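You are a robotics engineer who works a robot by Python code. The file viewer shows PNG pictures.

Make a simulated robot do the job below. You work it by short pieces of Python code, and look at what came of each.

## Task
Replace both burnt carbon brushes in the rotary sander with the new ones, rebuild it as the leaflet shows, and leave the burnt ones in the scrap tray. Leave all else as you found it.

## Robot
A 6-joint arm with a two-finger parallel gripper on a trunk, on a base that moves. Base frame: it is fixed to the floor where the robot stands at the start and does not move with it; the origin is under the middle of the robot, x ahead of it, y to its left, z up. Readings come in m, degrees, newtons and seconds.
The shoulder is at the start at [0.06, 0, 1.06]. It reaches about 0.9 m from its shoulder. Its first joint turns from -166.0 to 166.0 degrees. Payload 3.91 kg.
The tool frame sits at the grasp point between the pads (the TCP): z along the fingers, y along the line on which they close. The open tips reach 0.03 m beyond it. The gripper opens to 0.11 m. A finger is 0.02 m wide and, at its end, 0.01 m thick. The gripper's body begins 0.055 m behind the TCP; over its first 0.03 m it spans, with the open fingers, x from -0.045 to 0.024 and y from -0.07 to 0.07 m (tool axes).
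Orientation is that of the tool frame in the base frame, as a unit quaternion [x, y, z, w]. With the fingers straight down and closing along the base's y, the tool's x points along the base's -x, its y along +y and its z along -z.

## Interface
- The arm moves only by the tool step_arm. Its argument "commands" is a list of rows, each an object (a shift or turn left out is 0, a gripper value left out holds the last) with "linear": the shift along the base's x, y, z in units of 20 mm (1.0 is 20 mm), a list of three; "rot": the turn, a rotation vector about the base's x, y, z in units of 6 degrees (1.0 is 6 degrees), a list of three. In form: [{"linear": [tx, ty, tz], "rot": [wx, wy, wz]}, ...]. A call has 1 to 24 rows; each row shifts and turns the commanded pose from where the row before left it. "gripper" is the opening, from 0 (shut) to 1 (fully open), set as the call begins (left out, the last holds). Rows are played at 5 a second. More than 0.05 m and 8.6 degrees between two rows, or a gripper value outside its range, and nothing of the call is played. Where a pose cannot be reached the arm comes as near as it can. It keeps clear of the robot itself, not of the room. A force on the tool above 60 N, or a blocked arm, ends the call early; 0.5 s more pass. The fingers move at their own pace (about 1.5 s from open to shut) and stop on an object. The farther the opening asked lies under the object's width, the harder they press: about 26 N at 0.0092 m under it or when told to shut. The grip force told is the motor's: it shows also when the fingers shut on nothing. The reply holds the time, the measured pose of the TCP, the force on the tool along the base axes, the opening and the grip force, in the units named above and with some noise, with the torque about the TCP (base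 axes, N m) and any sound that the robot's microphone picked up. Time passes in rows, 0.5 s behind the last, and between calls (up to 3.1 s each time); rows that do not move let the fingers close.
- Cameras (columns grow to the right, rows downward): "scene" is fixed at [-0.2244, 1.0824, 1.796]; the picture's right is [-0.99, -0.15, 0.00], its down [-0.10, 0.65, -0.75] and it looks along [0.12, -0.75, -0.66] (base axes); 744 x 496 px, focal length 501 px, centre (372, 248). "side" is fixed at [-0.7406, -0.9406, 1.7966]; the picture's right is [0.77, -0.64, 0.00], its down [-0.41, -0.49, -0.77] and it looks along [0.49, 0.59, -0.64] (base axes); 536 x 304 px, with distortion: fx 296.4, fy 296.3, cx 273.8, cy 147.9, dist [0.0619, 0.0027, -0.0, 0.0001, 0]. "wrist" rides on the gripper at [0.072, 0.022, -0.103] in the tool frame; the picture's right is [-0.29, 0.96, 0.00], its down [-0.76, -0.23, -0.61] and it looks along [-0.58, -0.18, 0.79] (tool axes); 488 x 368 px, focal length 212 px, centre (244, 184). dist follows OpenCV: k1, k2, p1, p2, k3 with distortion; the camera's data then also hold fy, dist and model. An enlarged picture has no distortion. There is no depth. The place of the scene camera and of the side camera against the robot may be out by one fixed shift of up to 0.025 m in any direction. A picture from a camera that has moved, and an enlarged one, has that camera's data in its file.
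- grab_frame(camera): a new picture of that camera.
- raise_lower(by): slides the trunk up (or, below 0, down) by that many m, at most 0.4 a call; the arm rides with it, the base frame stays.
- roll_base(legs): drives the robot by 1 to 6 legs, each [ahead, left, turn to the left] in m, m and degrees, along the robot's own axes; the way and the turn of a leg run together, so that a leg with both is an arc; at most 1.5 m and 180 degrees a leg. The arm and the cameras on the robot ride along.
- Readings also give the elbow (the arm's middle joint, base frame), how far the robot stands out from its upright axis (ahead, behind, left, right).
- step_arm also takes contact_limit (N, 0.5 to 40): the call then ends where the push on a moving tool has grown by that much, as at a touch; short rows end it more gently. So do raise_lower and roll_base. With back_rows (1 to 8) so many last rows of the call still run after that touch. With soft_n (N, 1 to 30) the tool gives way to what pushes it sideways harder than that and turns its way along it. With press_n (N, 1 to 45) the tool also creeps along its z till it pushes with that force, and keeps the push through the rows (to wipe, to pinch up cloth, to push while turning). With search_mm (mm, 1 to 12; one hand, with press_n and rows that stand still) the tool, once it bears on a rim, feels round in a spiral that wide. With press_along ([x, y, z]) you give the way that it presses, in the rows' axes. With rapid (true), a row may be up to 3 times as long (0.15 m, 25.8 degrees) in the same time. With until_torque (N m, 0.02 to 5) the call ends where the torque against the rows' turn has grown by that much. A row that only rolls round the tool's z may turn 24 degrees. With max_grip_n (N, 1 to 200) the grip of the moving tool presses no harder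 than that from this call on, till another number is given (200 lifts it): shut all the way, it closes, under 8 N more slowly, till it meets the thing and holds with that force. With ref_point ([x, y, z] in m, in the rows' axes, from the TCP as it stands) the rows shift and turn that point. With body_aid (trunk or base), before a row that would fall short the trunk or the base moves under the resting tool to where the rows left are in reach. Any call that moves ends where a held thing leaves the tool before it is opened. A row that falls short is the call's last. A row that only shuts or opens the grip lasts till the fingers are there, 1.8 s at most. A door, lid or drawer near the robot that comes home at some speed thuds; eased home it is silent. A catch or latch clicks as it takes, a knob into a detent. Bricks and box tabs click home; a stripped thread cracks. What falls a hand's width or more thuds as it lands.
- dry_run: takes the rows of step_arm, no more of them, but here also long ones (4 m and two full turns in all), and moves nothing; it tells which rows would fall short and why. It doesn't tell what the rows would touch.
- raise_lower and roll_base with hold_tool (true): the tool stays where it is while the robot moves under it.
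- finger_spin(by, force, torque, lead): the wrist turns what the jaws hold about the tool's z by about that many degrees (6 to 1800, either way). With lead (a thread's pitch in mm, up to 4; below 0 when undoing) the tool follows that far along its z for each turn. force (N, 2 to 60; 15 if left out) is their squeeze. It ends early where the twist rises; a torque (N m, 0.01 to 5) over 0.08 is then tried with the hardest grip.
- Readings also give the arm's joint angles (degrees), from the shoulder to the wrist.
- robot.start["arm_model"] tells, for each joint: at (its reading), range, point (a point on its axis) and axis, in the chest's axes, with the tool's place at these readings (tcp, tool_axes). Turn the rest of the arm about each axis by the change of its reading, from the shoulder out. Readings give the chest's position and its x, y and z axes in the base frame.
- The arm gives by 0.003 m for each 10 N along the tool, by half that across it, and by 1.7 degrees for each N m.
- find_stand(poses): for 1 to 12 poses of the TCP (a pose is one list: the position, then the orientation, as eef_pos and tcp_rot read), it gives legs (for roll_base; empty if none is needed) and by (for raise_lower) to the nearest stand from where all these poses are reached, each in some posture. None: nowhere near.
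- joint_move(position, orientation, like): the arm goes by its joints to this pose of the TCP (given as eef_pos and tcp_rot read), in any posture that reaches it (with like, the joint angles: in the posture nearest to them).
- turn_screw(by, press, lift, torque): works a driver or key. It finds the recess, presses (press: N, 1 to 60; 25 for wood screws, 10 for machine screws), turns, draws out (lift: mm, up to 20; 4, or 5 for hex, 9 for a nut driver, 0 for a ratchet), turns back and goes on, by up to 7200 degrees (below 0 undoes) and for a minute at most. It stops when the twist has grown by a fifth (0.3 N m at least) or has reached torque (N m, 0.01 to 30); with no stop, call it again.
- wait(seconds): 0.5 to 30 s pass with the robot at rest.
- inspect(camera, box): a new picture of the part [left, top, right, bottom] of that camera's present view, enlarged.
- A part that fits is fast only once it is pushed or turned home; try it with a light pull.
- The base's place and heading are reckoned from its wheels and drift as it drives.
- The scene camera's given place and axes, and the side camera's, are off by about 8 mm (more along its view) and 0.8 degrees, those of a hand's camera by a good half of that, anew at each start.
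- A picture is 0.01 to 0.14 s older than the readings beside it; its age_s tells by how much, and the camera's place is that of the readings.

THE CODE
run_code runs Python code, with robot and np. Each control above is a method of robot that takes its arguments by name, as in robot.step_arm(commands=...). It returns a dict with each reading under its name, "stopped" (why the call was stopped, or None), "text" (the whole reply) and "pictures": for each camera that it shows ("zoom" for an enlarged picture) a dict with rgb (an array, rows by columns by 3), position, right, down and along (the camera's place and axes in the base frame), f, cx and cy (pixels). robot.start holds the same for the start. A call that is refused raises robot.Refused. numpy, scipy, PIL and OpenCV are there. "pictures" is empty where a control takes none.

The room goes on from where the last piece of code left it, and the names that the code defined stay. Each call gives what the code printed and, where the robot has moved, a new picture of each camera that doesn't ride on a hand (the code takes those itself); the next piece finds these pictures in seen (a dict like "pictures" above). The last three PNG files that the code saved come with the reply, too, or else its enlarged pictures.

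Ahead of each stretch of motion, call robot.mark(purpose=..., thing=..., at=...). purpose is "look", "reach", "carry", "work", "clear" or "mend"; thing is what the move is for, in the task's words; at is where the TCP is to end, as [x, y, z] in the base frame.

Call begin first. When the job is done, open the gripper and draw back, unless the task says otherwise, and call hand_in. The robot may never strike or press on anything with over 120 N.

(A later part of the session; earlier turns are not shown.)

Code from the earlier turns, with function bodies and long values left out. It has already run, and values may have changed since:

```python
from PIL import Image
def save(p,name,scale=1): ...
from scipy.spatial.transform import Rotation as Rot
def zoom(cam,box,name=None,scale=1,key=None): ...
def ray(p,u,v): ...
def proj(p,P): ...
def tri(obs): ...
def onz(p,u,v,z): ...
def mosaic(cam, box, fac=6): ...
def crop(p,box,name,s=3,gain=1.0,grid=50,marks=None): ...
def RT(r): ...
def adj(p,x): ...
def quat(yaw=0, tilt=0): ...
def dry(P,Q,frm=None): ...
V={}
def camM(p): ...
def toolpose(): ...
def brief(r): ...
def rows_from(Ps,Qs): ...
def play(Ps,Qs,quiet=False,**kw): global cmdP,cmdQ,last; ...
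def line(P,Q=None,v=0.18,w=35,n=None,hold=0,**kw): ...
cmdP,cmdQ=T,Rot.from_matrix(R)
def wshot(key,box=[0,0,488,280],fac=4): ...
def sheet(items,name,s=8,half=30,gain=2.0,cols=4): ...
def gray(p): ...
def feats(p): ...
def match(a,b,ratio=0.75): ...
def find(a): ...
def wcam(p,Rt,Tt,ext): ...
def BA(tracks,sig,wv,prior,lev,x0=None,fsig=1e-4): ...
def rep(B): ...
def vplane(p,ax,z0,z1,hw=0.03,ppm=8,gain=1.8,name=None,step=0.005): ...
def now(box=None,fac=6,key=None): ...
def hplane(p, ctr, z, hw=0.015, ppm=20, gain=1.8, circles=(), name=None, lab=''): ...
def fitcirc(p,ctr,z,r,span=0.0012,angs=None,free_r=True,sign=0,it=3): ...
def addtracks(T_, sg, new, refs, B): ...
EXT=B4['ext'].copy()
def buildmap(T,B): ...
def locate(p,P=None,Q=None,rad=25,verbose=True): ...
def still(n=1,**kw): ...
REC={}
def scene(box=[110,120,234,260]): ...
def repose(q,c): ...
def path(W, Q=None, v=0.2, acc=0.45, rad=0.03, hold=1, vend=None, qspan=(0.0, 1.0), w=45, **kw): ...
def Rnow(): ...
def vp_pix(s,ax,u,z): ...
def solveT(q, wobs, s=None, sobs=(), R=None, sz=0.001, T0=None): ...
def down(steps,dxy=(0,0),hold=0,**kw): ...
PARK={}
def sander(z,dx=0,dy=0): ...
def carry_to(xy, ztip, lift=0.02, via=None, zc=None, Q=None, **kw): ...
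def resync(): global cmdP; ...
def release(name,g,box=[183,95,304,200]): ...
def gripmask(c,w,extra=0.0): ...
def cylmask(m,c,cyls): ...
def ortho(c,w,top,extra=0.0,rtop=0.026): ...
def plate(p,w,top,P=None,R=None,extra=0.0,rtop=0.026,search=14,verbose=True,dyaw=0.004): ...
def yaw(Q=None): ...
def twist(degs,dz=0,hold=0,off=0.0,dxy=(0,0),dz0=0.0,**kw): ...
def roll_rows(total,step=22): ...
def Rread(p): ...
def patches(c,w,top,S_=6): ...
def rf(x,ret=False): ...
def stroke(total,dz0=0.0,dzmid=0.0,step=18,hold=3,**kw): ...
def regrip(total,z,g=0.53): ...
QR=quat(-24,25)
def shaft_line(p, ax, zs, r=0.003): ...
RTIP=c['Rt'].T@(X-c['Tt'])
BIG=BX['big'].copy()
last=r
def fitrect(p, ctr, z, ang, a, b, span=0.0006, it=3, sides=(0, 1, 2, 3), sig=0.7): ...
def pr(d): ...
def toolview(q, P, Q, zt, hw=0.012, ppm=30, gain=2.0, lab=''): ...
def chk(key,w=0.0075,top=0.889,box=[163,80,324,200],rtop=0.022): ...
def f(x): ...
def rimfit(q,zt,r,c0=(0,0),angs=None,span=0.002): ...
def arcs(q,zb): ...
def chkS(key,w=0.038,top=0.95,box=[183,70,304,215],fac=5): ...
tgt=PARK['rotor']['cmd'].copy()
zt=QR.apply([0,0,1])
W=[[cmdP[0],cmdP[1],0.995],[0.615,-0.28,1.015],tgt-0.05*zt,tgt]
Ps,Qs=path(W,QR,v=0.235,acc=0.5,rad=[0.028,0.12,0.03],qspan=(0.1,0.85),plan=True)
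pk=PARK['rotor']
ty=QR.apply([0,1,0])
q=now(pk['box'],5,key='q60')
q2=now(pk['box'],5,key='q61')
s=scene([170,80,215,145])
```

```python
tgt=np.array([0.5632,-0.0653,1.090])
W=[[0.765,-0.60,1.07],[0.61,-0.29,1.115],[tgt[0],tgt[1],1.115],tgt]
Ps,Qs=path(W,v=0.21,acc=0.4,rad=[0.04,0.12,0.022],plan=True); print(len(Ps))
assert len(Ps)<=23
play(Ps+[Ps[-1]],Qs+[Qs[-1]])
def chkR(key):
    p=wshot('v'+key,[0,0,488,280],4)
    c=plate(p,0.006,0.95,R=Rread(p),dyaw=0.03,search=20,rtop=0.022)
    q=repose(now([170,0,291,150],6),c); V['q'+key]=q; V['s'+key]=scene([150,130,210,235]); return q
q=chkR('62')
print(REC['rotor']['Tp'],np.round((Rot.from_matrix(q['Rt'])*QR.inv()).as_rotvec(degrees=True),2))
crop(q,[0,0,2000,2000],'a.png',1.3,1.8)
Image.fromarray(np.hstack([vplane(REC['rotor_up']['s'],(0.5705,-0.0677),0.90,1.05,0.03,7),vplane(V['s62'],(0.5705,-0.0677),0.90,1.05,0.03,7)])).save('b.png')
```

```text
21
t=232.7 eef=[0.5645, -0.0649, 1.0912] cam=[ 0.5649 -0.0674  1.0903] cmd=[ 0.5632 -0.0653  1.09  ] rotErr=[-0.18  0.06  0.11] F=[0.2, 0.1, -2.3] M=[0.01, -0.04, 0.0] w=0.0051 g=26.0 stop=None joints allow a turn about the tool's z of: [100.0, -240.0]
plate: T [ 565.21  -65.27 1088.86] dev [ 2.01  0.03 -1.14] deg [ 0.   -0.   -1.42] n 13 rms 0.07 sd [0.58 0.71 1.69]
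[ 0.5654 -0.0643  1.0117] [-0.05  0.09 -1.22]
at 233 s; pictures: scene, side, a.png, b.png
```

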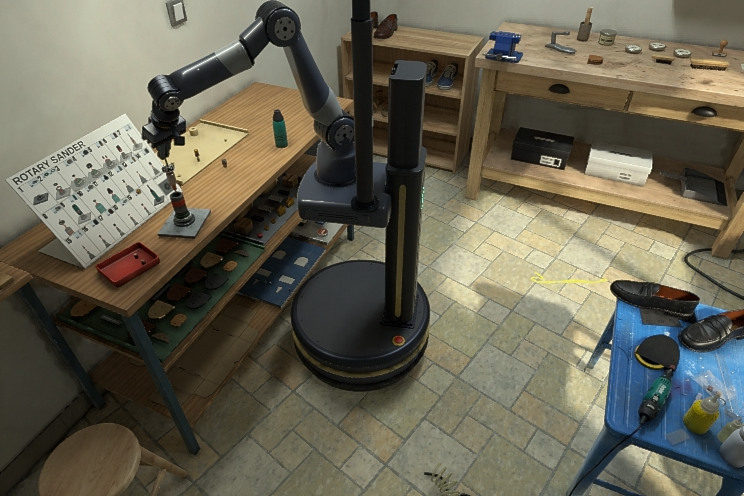

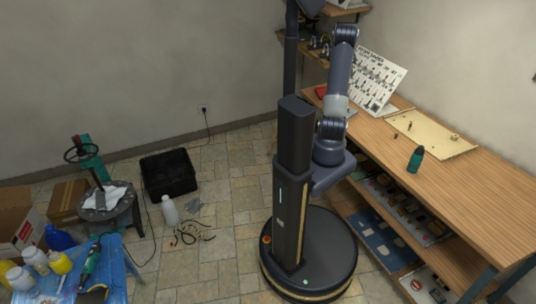

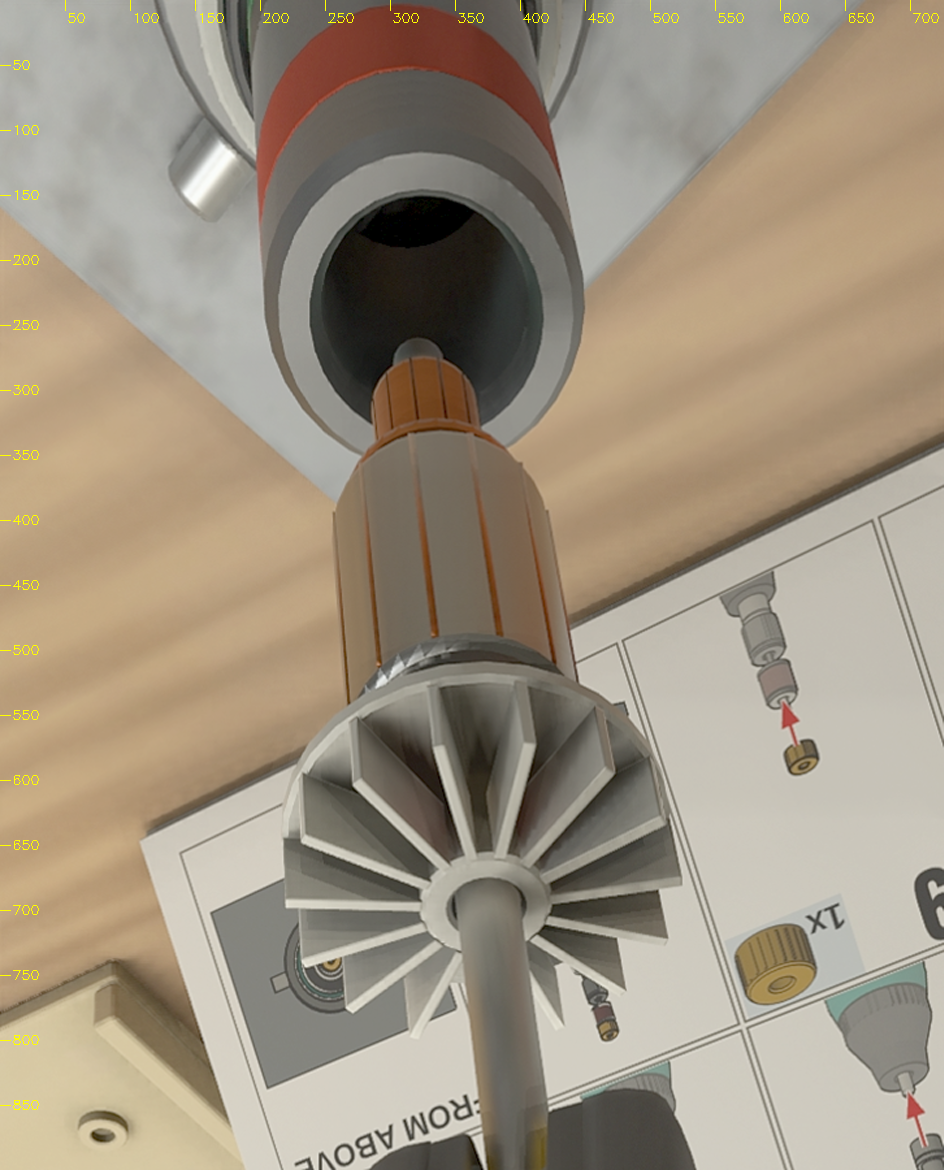

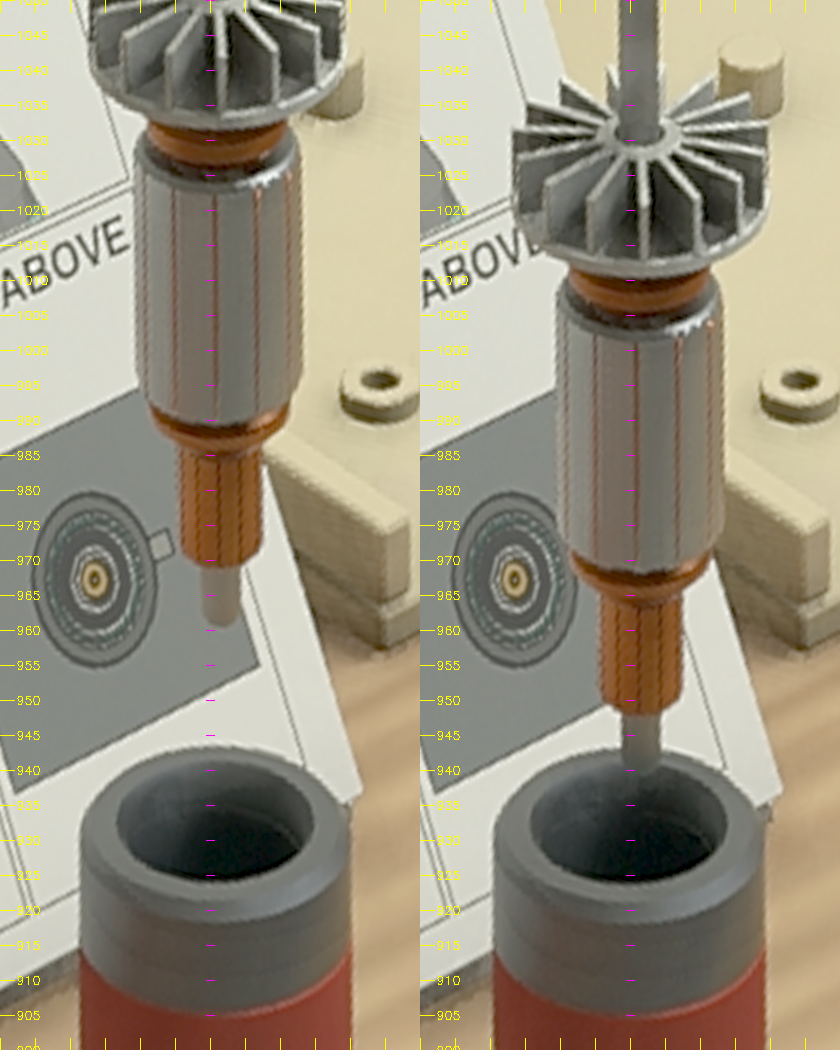

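```python
def rot_off(q,s,zs=None):
    cc,res=fitcirc(q,(0.5705,-0.0673),0.9343,0.0137,span=0.002,angs=range(40,290,4))
    tip=q['Tt']+q['Rt']@np.array(RTIP); top=q['Tt']+q['Rt']@(np.array(RTIP)-0.149*(QR.inv().apply([0,0,-1])))
    print('stator top',np.round(cc*1000,2),round(res,3),'tip',np.round(tip*1000,2),'top',np.round(top*1000,2))
    return cc,tip
print('now'); cc,tip=rot_off(V['q62'],V['s62'])
u=REC['rotor_up']['img']; u=wcam(u,REC['rotor_up']['R'],REC['rotor_up']['T'],EXT); u['Rt']=REC['rotor_up']['R']; u['Tt']=REC['rotor_up']['T']
print('ref up'); rot_off(u,None)
print('ref seated tip (map)',np.round((REC['rotor']['T']+REC['rotor']['R']@np.array(RTIP))*1000,2))
c=locate(V['v62']); qm=repose(V['q62'],c); print('now, map'); rot_off(qm,None)
for s,ax in ((V['s62'],(0.5705,-0.0677)),):
    o,e=shaft_line(s,ax,[0.944,0.946,1.04,1.046]); print(o,e)
    print(shaft_line(s,ax,[0.912,0.92,0.925],r=0.0193)[0], shaft_line(s,ax,[0.868,0.872],r=0.0192)[0])
hplane(V['q62'],(0.5705,-0.0673),0.9343,0.022,16,2.0,circles=[cc],name='a.png')
```

```text
now
stator top [570.72 -66.24  14.02] 0.015 tip [570.63 -68.25 939.77] top [ 570.86  -68.11 1088.77]
ref up
stator top [569.53 -67.76  14.09] 0.019 tip [568.84 -67.99 962.  ] top [ 569.53  -67.29 1111.  ]
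ref seated tip (map) [569.53 -67.86 862.82]
located [ 563.36  -65.84 1089.59] dev mm [ 0.16 -0.54 -0.41] deg [-0.04 -0.12  0.13] inl 88 / 131 sd [0.23 0.13 0.17]
now, map
stator top [569.76 -66.88  14.07] 0.027 tip [569.39 -68.66 940.52] top [ 569.08  -68.55 1089.52]
[[1.6   5.8  ]
 [1.6   5.8  ]
 [1.225 5.75 ]
 [1.275 5.75 ]] [-0.8227 -0.5685  0.    ]
[[-0.0929 39.2108]
 [-0.1858 39.025 ]
 [-0.0929 38.8392]] [[ 0.4625 39.035 ]
 [ 0.37   38.48  ]]
at 233 s; pictures: a.png
```

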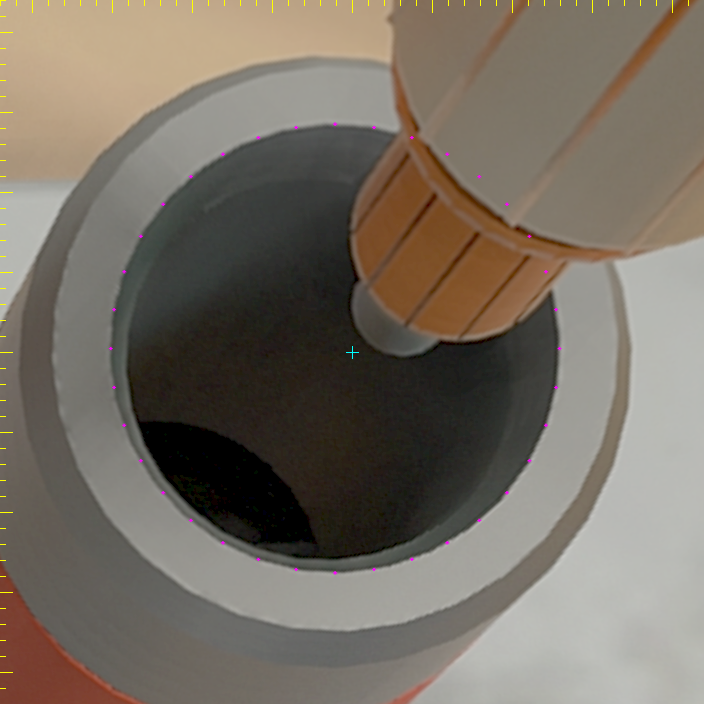

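```python
r=down([2,4,5,5,5,5,5,5,5,5,4,3,2],dxy=(0.0007,0.0006),contact_limit=3)
if r['stopped']: resync()
q=chkR('63'); c=locate(V['v63']); qm=repose(V['q63'],c)
print('tip map',np.round((c['Tt']+c['Rt']@np.array(RTIP))*1000,2),'tip plate',np.round((q['Tt']+q['Rt']@np.array(RTIP))*1000,2))
print('ref seated: map',np.round(REC['rotor']['T']*1000,2),'plate',np.round(REC['rotor']['Tp']*1000,2))
s=V['s63']; ax=(0.5705,-0.0677)
print(shaft_line(s,ax,[0.985,0.99,0.995])[0],shaft_line(s,ax,[0.942,0.946],r=0.012)[0],shaft_line(s,ax,[0.912,0.92],r=0.0193)[0])
crop(q,[0,0,2000,2000],'a.png',1.1,1.8)
vplane(s,ax,0.90,1.02,0.03,8,name='b.png')
```

```text
t=235.7 eef=[0.5657, -0.0644, 1.0372] cam=[ 0.564  -0.0659  1.0371] cmd=[ 0.5639 -0.0647  1.035 ] rotErr=[-0.14 -0.02  0.04] F=[-0.2, 0.0, -2.1] M=[0.01, -0.02, 0.02] w=0.0051 g=25.8 stop=None joints allow a turn about the tool's z of: [90.0, -240.0]
plate: T [ 564.88  -63.99 1034.67] dev [ 0.98  0.71 -0.33] deg [-0.   -0.01 -1.25] n 57 rms 0.14 sd [0.22 0.22 0.14]
located [ 563.99  -64.66 1035.3 ] dev mm [0.09 0.04 0.3 ] deg [-0.05 -0.04  0.09] inl 73 / 128 sd [0.14 0.11 0.12]
tip map [569.79 -67.49 886.22] tip plate [570.51 -66.88 885.59]
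ref seated: map [ 564.02  -64.45 1011.9 ] plate [ 565.44  -64.27 1011.74]
[[0.3   5.8  ]
 [0.375 5.75 ]
 [0.325 5.85 ]] [[ 0.5    24.    ]
 [ 1.1875 22.875 ]] [[-0.0929 39.2108]
 [-0.0929 38.8392]]
at 236 s; pictures: scene, side, a.png, b.png
```

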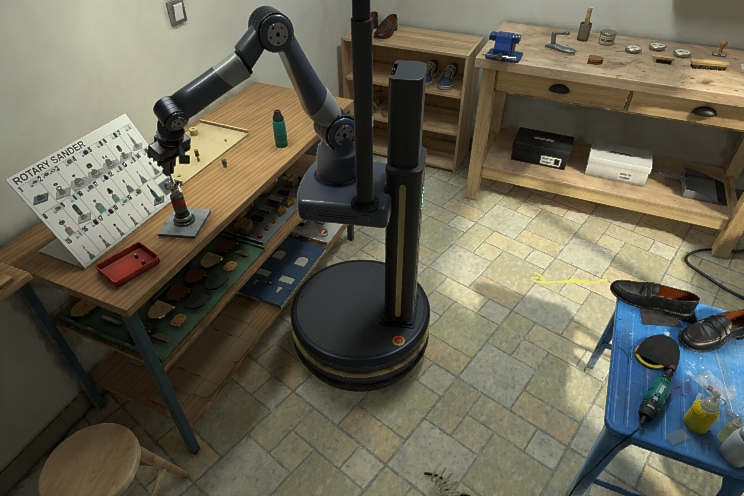

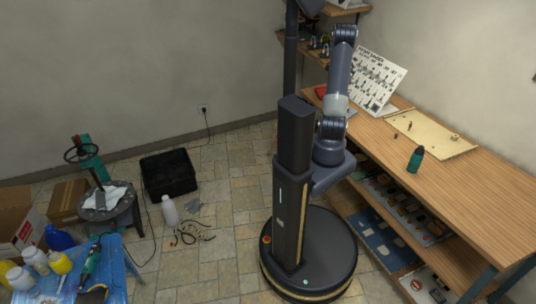

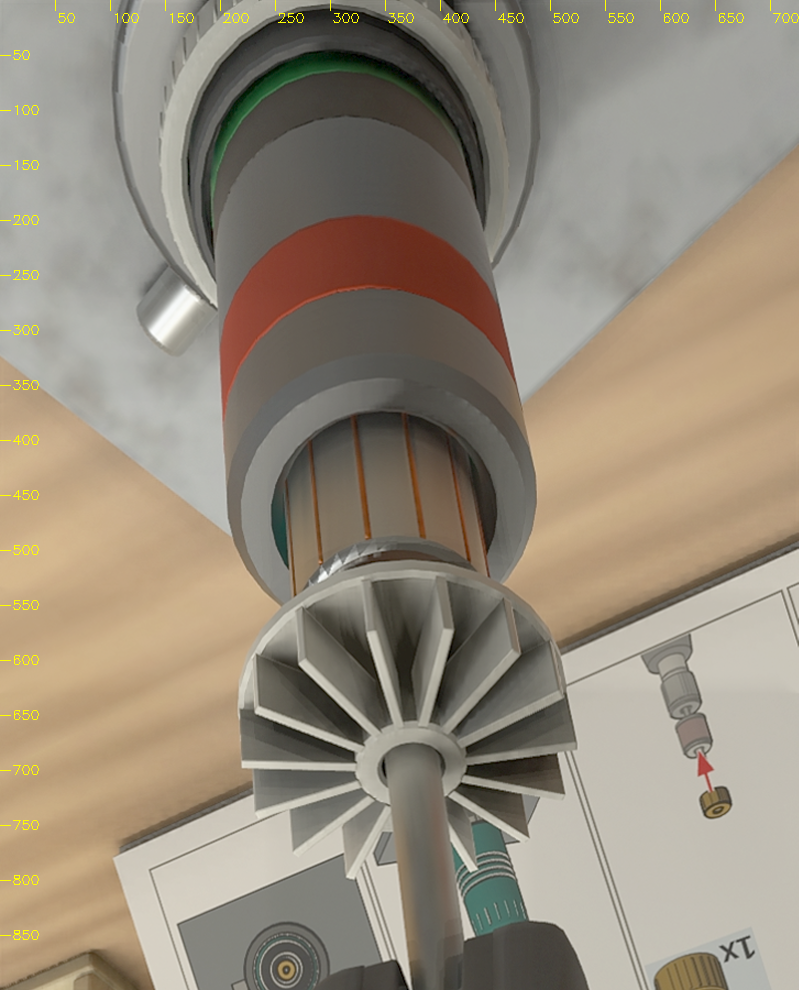

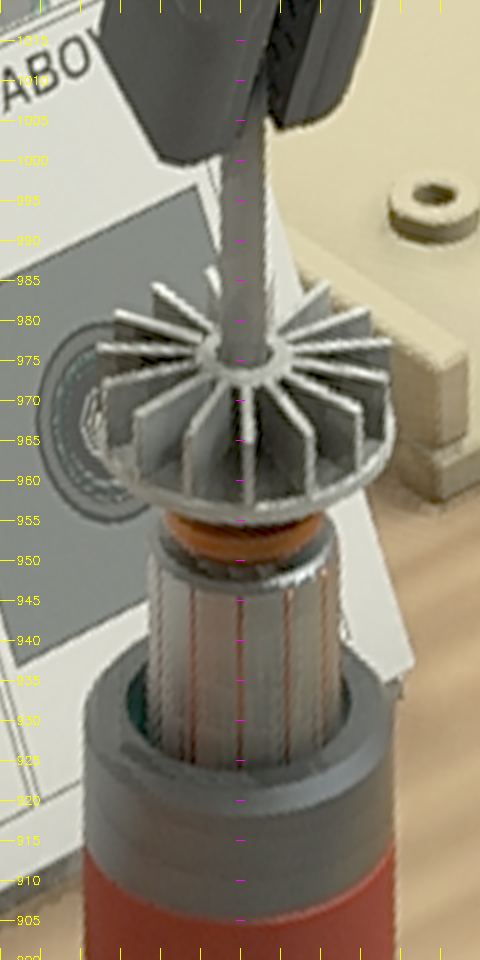

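```python
r=down([2,3,3,3,3,3,2.5,2,1.5,1,0.8],contact_limit=3.5)
if r['stopped']: resync()
q=chkR('64'); c=locate(V['v64'])
print('tip map',np.round((c['Tt']+c['Rt']@np.array(RTIP))*1000,2),'tip plate',np.round((q['Tt']+q['Rt']@np.array(RTIP))*1000,2))
print('ref seated: map',np.round(REC['rotor']['T']*1000,2),'plate',np.round(REC['rotor']['Tp']*1000,2))
s=V['s64']
Image.fromarray(np.hstack([vplane(REC['housing_up']['s'],ax,0.90,1.0,0.03,9),vplane(s,ax,0.90,1.0,0.03,9)])).save('b.png')
Image.fromarray(np.hstack([crop(V['q63'],[150,350,550,900],None,1.3,1.8),crop(q,[150,350,550,900],None,1.3,1.8)])).save('a.png')
```

```text
t=238.5 eef=[0.5637, -0.0661, 1.0144] cam=[ 0.5656 -0.0661  1.0139] cmd=[ 0.5639 -0.0647  1.0102] rotErr=[-0.06  0.18  0.08] F=[0.9, -0.5, -1.0] M=[0.03, -0.04, 0.02] w=0.0051 g=26.0 stop=stopped in row 11: the force on the tool changed by as much as was asked; the commanded pose now lies on the row's line, as far along as the tool got joints allow a turn about the tool's z of: [90.0, -250.0] | stopped in row 11: the force on the tool changed by as much as was asked; the commanded pose now lies on the row's line, as far along as the tool got
resync z [ 0.5639 -0.0647  1.0137]
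plate: T [ 564.93  -65.1  1012.05] dev [ 1.03 -0.4  -1.69] deg [ 0.01 -0.01 -1.37] n 76 rms 0.22 sd [0.19 0.19 0.09]
located [ 563.81  -65.51 1012.4 ] dev mm [-0.09 -0.81 -1.33] deg [-0.03  0.05  0.14] inl 74 / 126 sd [0.19 0.2  0.25]
tip map [569.38 -68.29 863.31] tip plate [570.07 -67.73 862.94]
ref seated: map [ 564.02  -64.45 1011.9 ] plate [ 565.44  -64.27 1011.74]
at 238 s; pictures: scene, side, b.png, a.png
```

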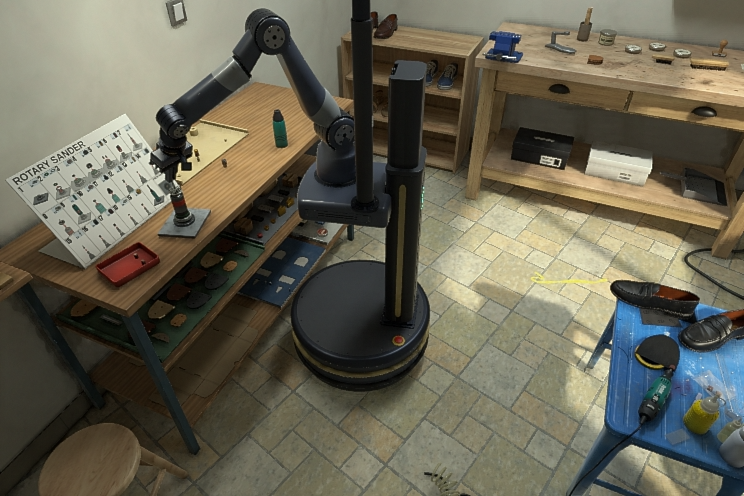

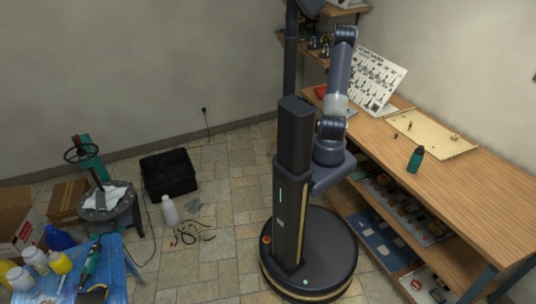

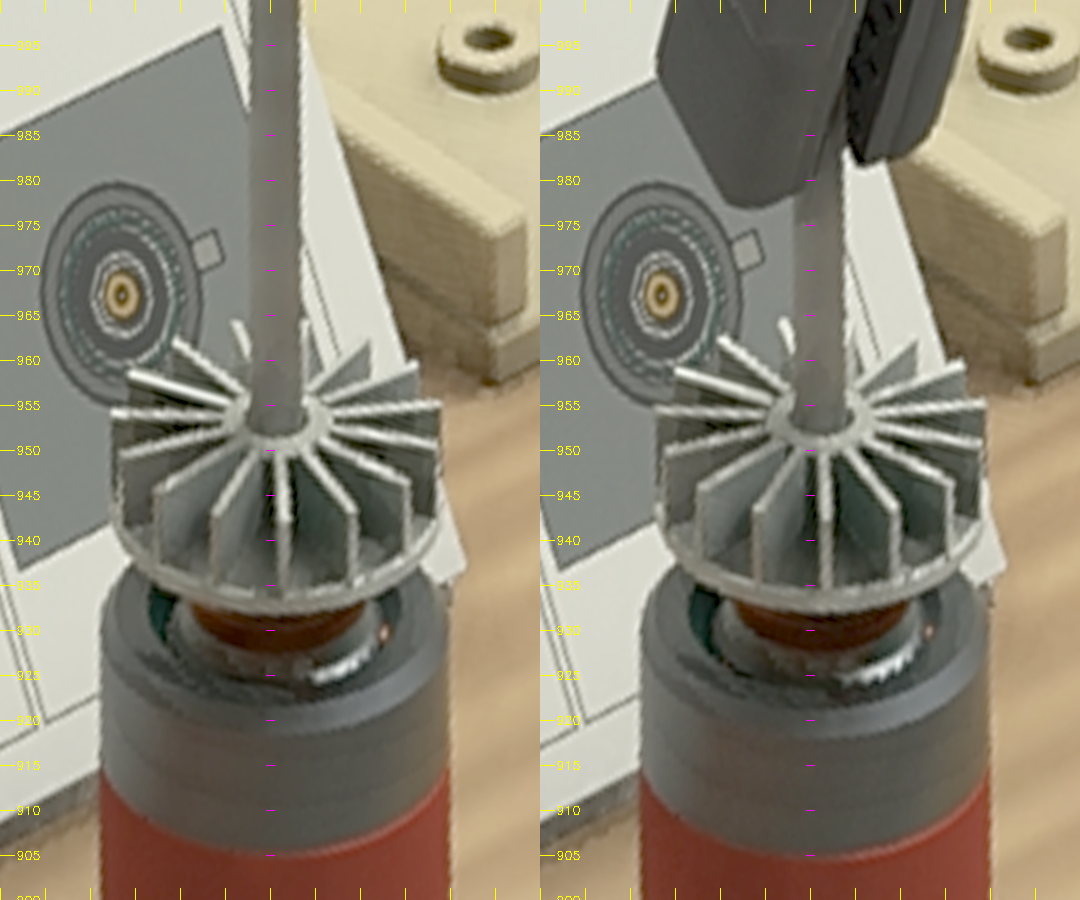

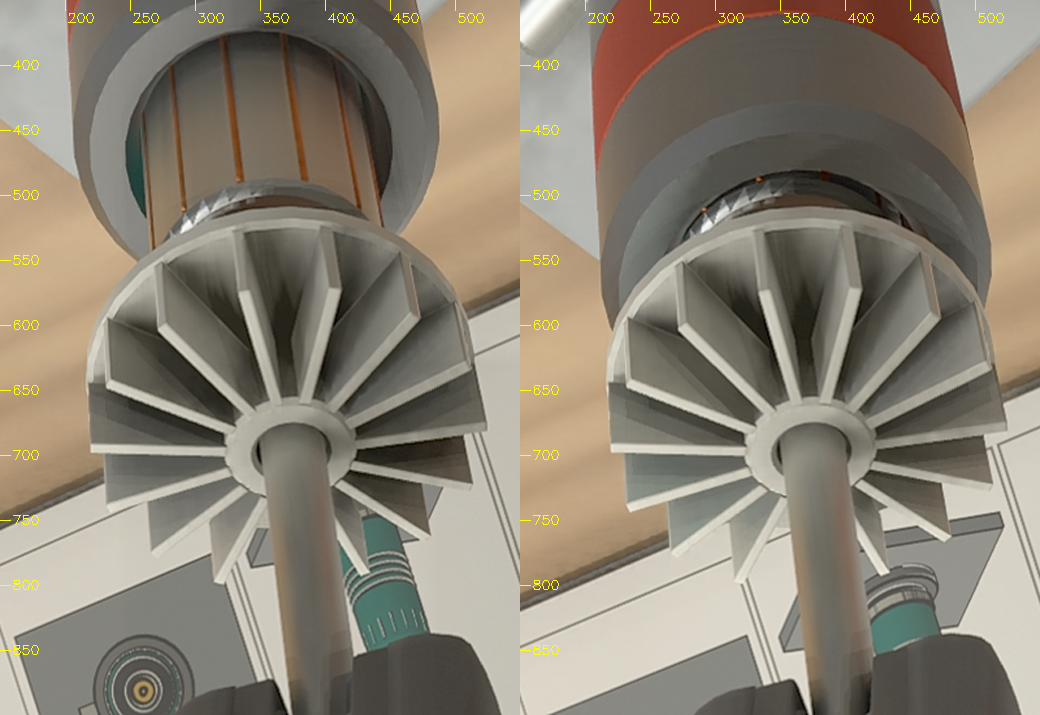

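```python
release('rotor seated',0.56,[170,20,291,215])
pk=PARK['housing']; tgt=pk['cmd'].copy(); QH=pk['Q']; print(yaw(QH))
zt=QR.apply([0,0,1])
W=[cmdP-0.052*zt,[tgt[0],tgt[1],1.04],tgt]
Ps,Qs=path(W,QH,v=0.235,acc=0.5,rad=[0.025,0.035],qspan=(0.05,0.85),plan=True); print(len(Ps))
for P_,Q_ in zip(Ps,Qs): print(np.round(P_,4),round(yaw(Q_),1),np.round(Q_.apply([0,0,1]),2))
print(robot.dry_run(commands=rows_from(Ps,Qs)[:24])['text'])
s=scene([262,100,298,155]); V['s65']=s
vplane(s,(0.416,-0.604),0.81,0.98,0.04,5,name='c.png')
Image.fromarray(np.hstack([crop(pk['held'],[0,0,2000,2000],None,0.9,1.8),crop(pk['img'],[0,0,2000,2000],None,0.9,1.8)])).save('b.png')
```

```text
t=239.6 eef=[0.564, -0.0661, 1.0139] cam=[ 0.5638 -0.0652  1.0121] cmd=[ 0.5639 -0.0647  1.0137] rotErr=[-0.25  0.25  0.2 ] F=[0.5, -0.4, -0.3] M=[-0.01, -0.01, 0.02] w=0.0611 g=0.1 stop=None mean force: [0.06, 0.15, -0.11] | joints allow a turn about the tool's z of: [90.0, -250.0]
109.99999999999999
29
[ 0.5598 -0.0629  1.0233] -24.0 [ 0.39 -0.17 -0.91]
[ 0.552  -0.0597  1.0416] -24.0 [ 0.39 -0.17 -0.91]
[ 0.545  -0.0659  1.0529] -23.8 [ 0.39 -0.17 -0.91]
[ 0.537  -0.0865  1.0587] -22.5 [ 0.39 -0.17 -0.91]
[ 0.5273 -0.1254  1.0582] -17.1 [ 0.39 -0.15 -0.91]
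[ 0.5186 -0.1623  1.0568] -9.0 [ 0.38 -0.12 -0.92]
[ 0.5115 -0.1925  1.0556] -0.7 [ 0.37 -0.08 -0.92]
[ 0.5052 -0.2188  1.0546] 7.4 [ 0.36 -0.06 -0.93]
[ 0.4995 -0.2429  1.0537] 15.5 [ 0.34 -0.03 -0.94]
[ 0.4941 -0.2657  1.0528] 23.4 [ 0.32 -0.01 -0.95]
[ 0.4889 -0.2876  1.052 ] 31.2 [ 0.3   0.02 -0.95]
[ 0.4839 -0.3091  1.0512] 39.0 [ 0.28  0.03 -0.96]
[ 0.4788 -0.3303  1.0503] 46.7 [ 0.25  0.05 -0.97]
[ 0.4738 -0.3516  1.0495] 54.3 [ 0.22  0.06 -0.97]
[ 0.4687 -0.3733  1.0487] 62.0 [ 0.19  0.06 -0.98]
[ 0.4634 -0.3956  1.0478] 69.6 [ 0.15  0.06 -0.99]
[ 0.4579 -0.4189  1.0469] 77.2 [ 0.12  0.06 -0.99]
[ 0.4519 -0.444   1.046 ] 84.8 [ 0.09  0.05 -0.99]
[ 0.4453 -0.4719  1.0449] 92.4 [ 0.06  0.04 -1.  ]
[ 0.4374 -0.5052  1.0436] 100.0 [ 0.03  0.03 -1.  ]
[ 0.429  -0.5408  1.0423] 106.1 [ 0.01  0.01 -1.  ]
[ 0.4224 -0.5688  1.0411] 109.0 [ 0.  0. -1.]
[ 0.4178 -0.5882  1.0345] 109.9 [ 0.  0. -1.]
[ 0.4154 -0.5982  1.0192] 110.0 [-0. -0. -1.]
[ 0.415  -0.6     0.9913] 110.0 [-0. -0. -1.]
[ 0.415  -0.6     0.9631] 110.0 [-0. -0. -1.]
[ 0.415  -0.6     0.9427] 110.0 [-0. -0. -1.]
[ 0.415  -0.6     0.9302] 110.0 [-0. -0. -1.]
[ 0.415  -0.6     0.9255] 110.0 [ 0.  0. -1.]
every row is in reach
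at 240 s; pictures: scene, side, a.png, c.png, b.png
```

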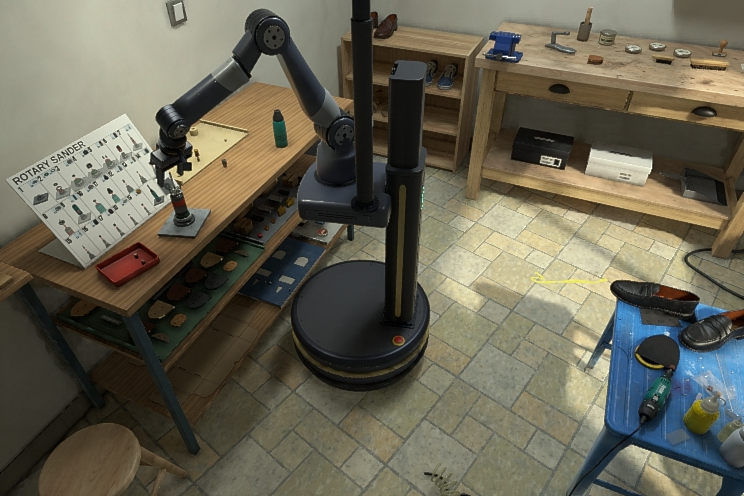

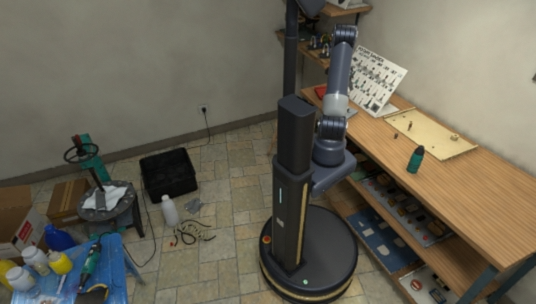

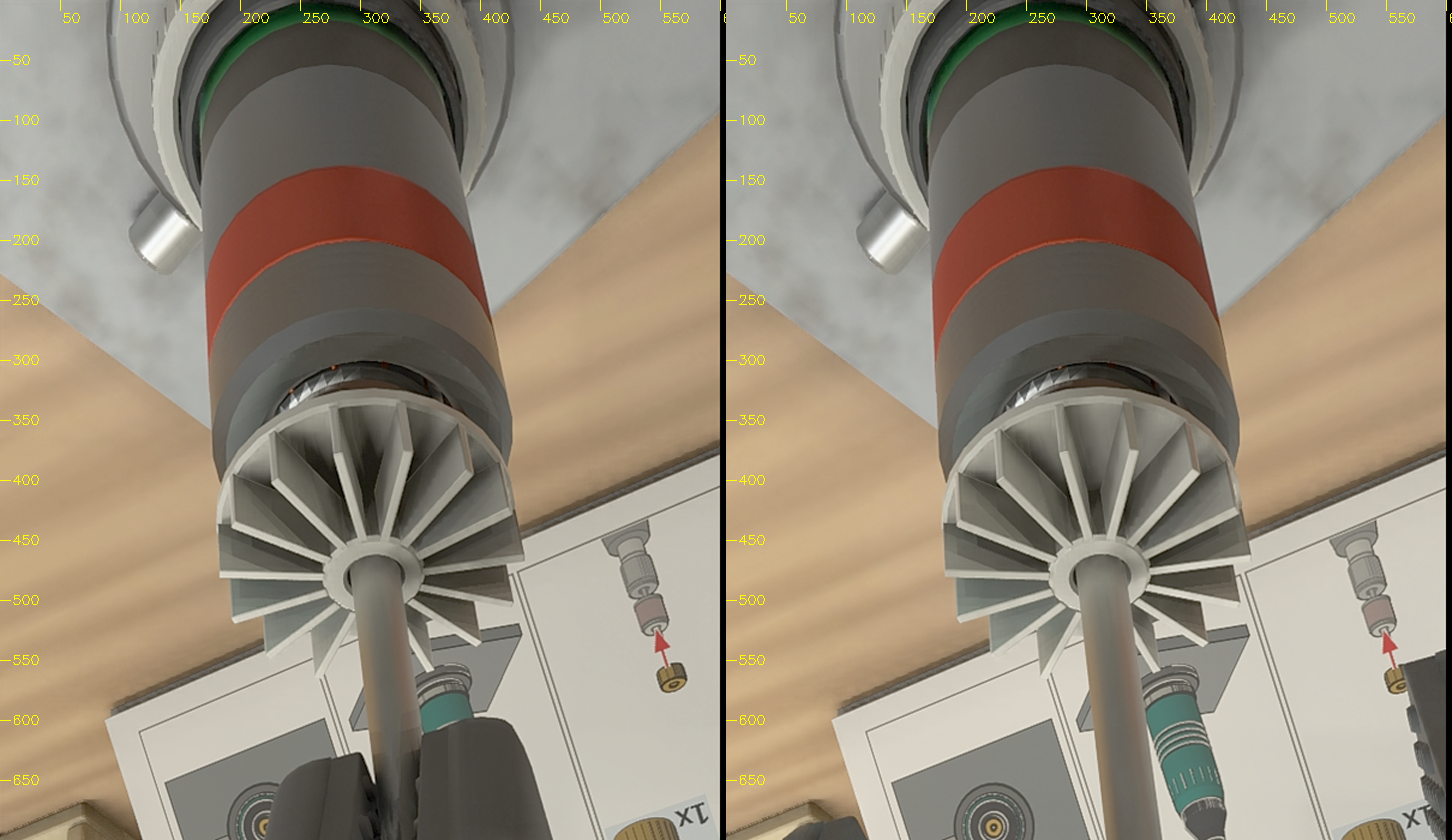

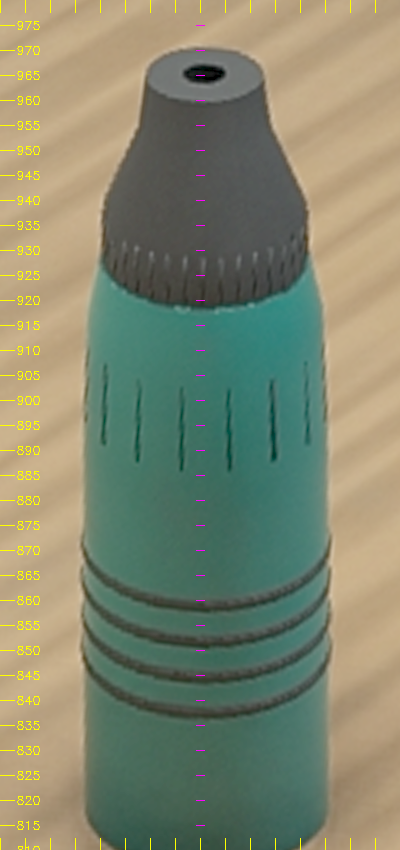

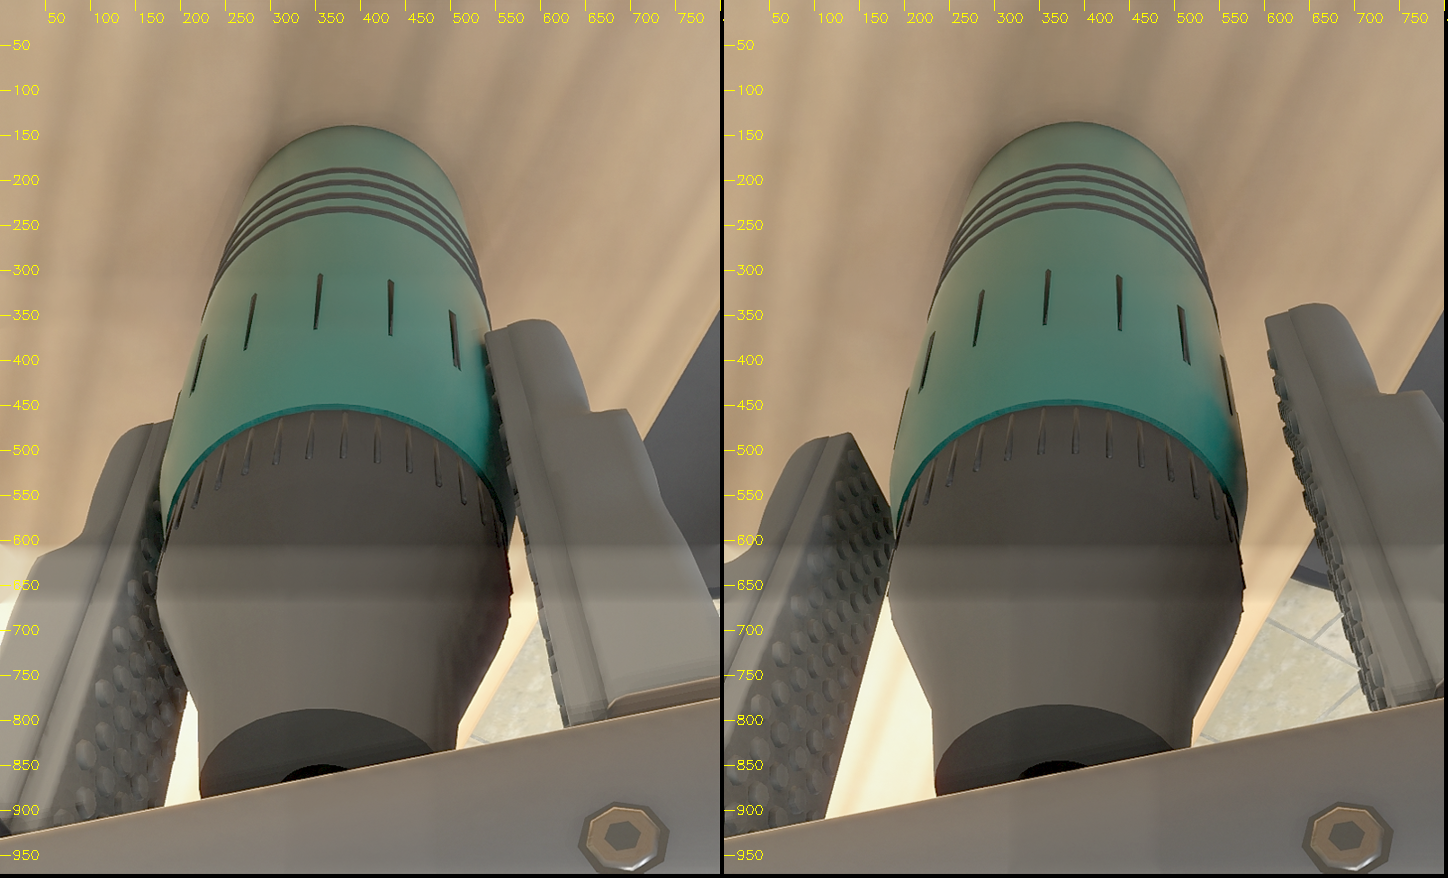

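```python
robot.mark(purpose='reach',thing='housing',at=[float(v) for v in tgt])
W=[cmdP-0.052*zt,[tgt[0],tgt[1],1.045],[tgt[0],tgt[1],1.0]]
Ps,Qs=path(W,QH,v=0.24,acc=0.6,rad=[0.025,0.035],qspan=(0.03,0.97),plan=True); print(len(Ps))
if len(Ps)>24:
    Ps,Qs=path(W,QH,v=0.245,acc=0.9,rad=[0.025,0.035],qspan=(0.0,1.0),plan=True); print(len(Ps))
print(np.round(np.array(Ps)[:5],4),np.round(np.array(Ps)[-5:],4))
assert len(Ps)<=24
play(Ps,Qs)
q=now([123,40,364,255],3); crop(q,[0,0,2000,2000],'b.png',1.2,1.8)
h=hplane(q,tgt[:2],0.9655,0.03,10,2.0,name='c.png'); cc,res=fitcirc(q,tgt[:2],0.9655,0.012,span=0.003); print(cc*1000,res)
```

```text
25
23
[[ 0.5572 -0.0617  1.0295]
 [ 0.5477 -0.062   1.0493]
 [ 0.5376 -0.0846  1.0588]
 [ 0.5266 -0.1286  1.0587]
 [ 0.5181 -0.1643  1.0577]] [[ 0.4279 -0.5457  1.0466]
 [ 0.4199 -0.5792  1.0439]
 [ 0.4158 -0.5968  1.0283]
 [ 0.415  -0.6     1.0076]
 [ 0.415  -0.6     1.    ]]
t=245.2 eef=[0.4175, -0.6013, 1.0017] cam=[ 0.4177 -0.6013  1.0014] cmd=[ 0.415 -0.6    1.   ] rotErr=[-0.23  0.16 -0.14] F=[0.1, -0.5, -0.5] M=[-0.04, 0.05, -0.03] w=0.0611 g=0.1 stop=None joints allow a turn about the tool's z of: [320.0, -20.0]
[ 412.9555 -600.9607   11.706 ] 0.02053761095582224
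at 245 s; pictures: scene, side, b.png, c.png
```

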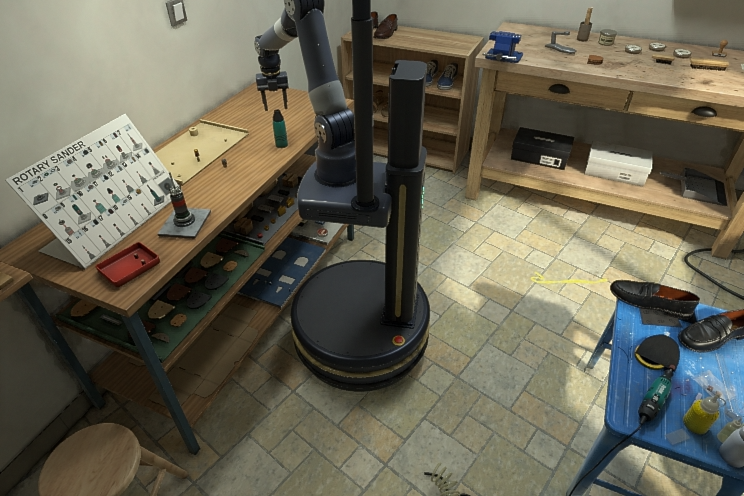

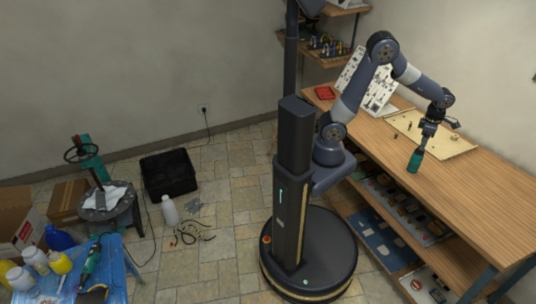

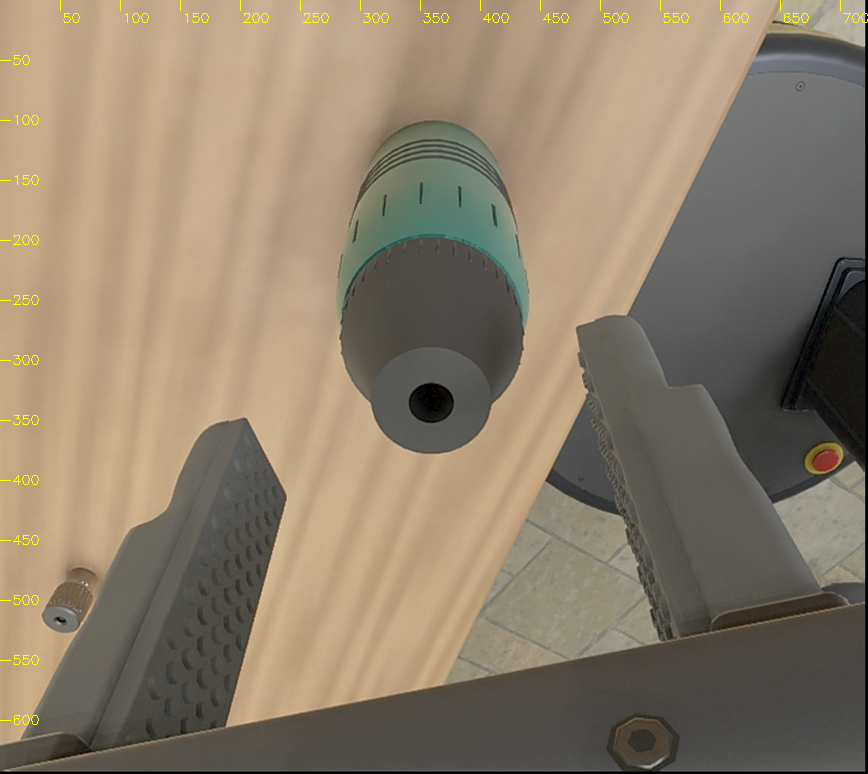

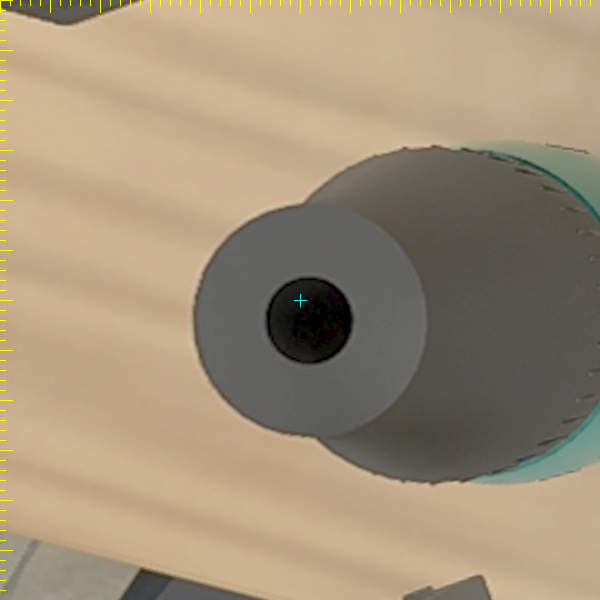

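```python
line(tgt+[-0.0005,0,0],v=0.12,hold=0)
q=now(pk['box'],5,key='q66')
def hous(p,lab=''):
    c=wcam(p,quat(0).as_matrix(),np.zeros(3),EXT)
    out=[]
    for z,r,an in ((0.040,0.0117,range(150,240,3)),(0.0025,0.0207,range(135,255,3)),(-0.1065,0.0243,range(135,255,3))):
        cc,res=fitcirc(c,(0,0.0005),z,r,span=0.0022,angs=an,free_r=False); out.append(cc); print(lab,z,np.round(cc[:2]*1000,2),round(res,3))
    return np.hstack([hplane(c,(-0.008,0),z,0.03,6,2.0,circles=[cc]) for z,cc in zip((0.040,0.0025,-0.1065),out)])
Image.fromarray(np.vstack([hous(pk['held'],'held'),hous(pk['img'],'free'),hous(q,'now')])).save('a.png')
```

```text
t=246.7 eef=[0.4155, -0.6018, 0.925] cam=[ 0.4166 -0.6011  0.9245] cmd=[ 0.4145 -0.6     0.9255] rotErr=[-0.31  0.15 -0.08] F=[0.5, 0.8, -0.4] M=[-0.01, 0.01, -0.01] w=0.0611 g=0.1 stop=None joints allow a turn about the tool's z of: [320.0, -20.0]
held 0.04 [-1.99  0.31] 0.026
held 0.0025 [-2.01  0.04] 0.046
held -0.1065 [-1.66  0.22] 0.035
free 0.04 [-2.15  1.56] 0.019
free 0.0025 [-2.27  1.01] 0.045
free -0.1065 [-2.26  0.55] 0.04
now 0.04 [0.24 1.59] 0.025
now 0.0025 [-0.23  1.09] 0.065
now -0.1065 [0.   0.85] 0.049
at 247 s; pictures: scene, side, a.png
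```

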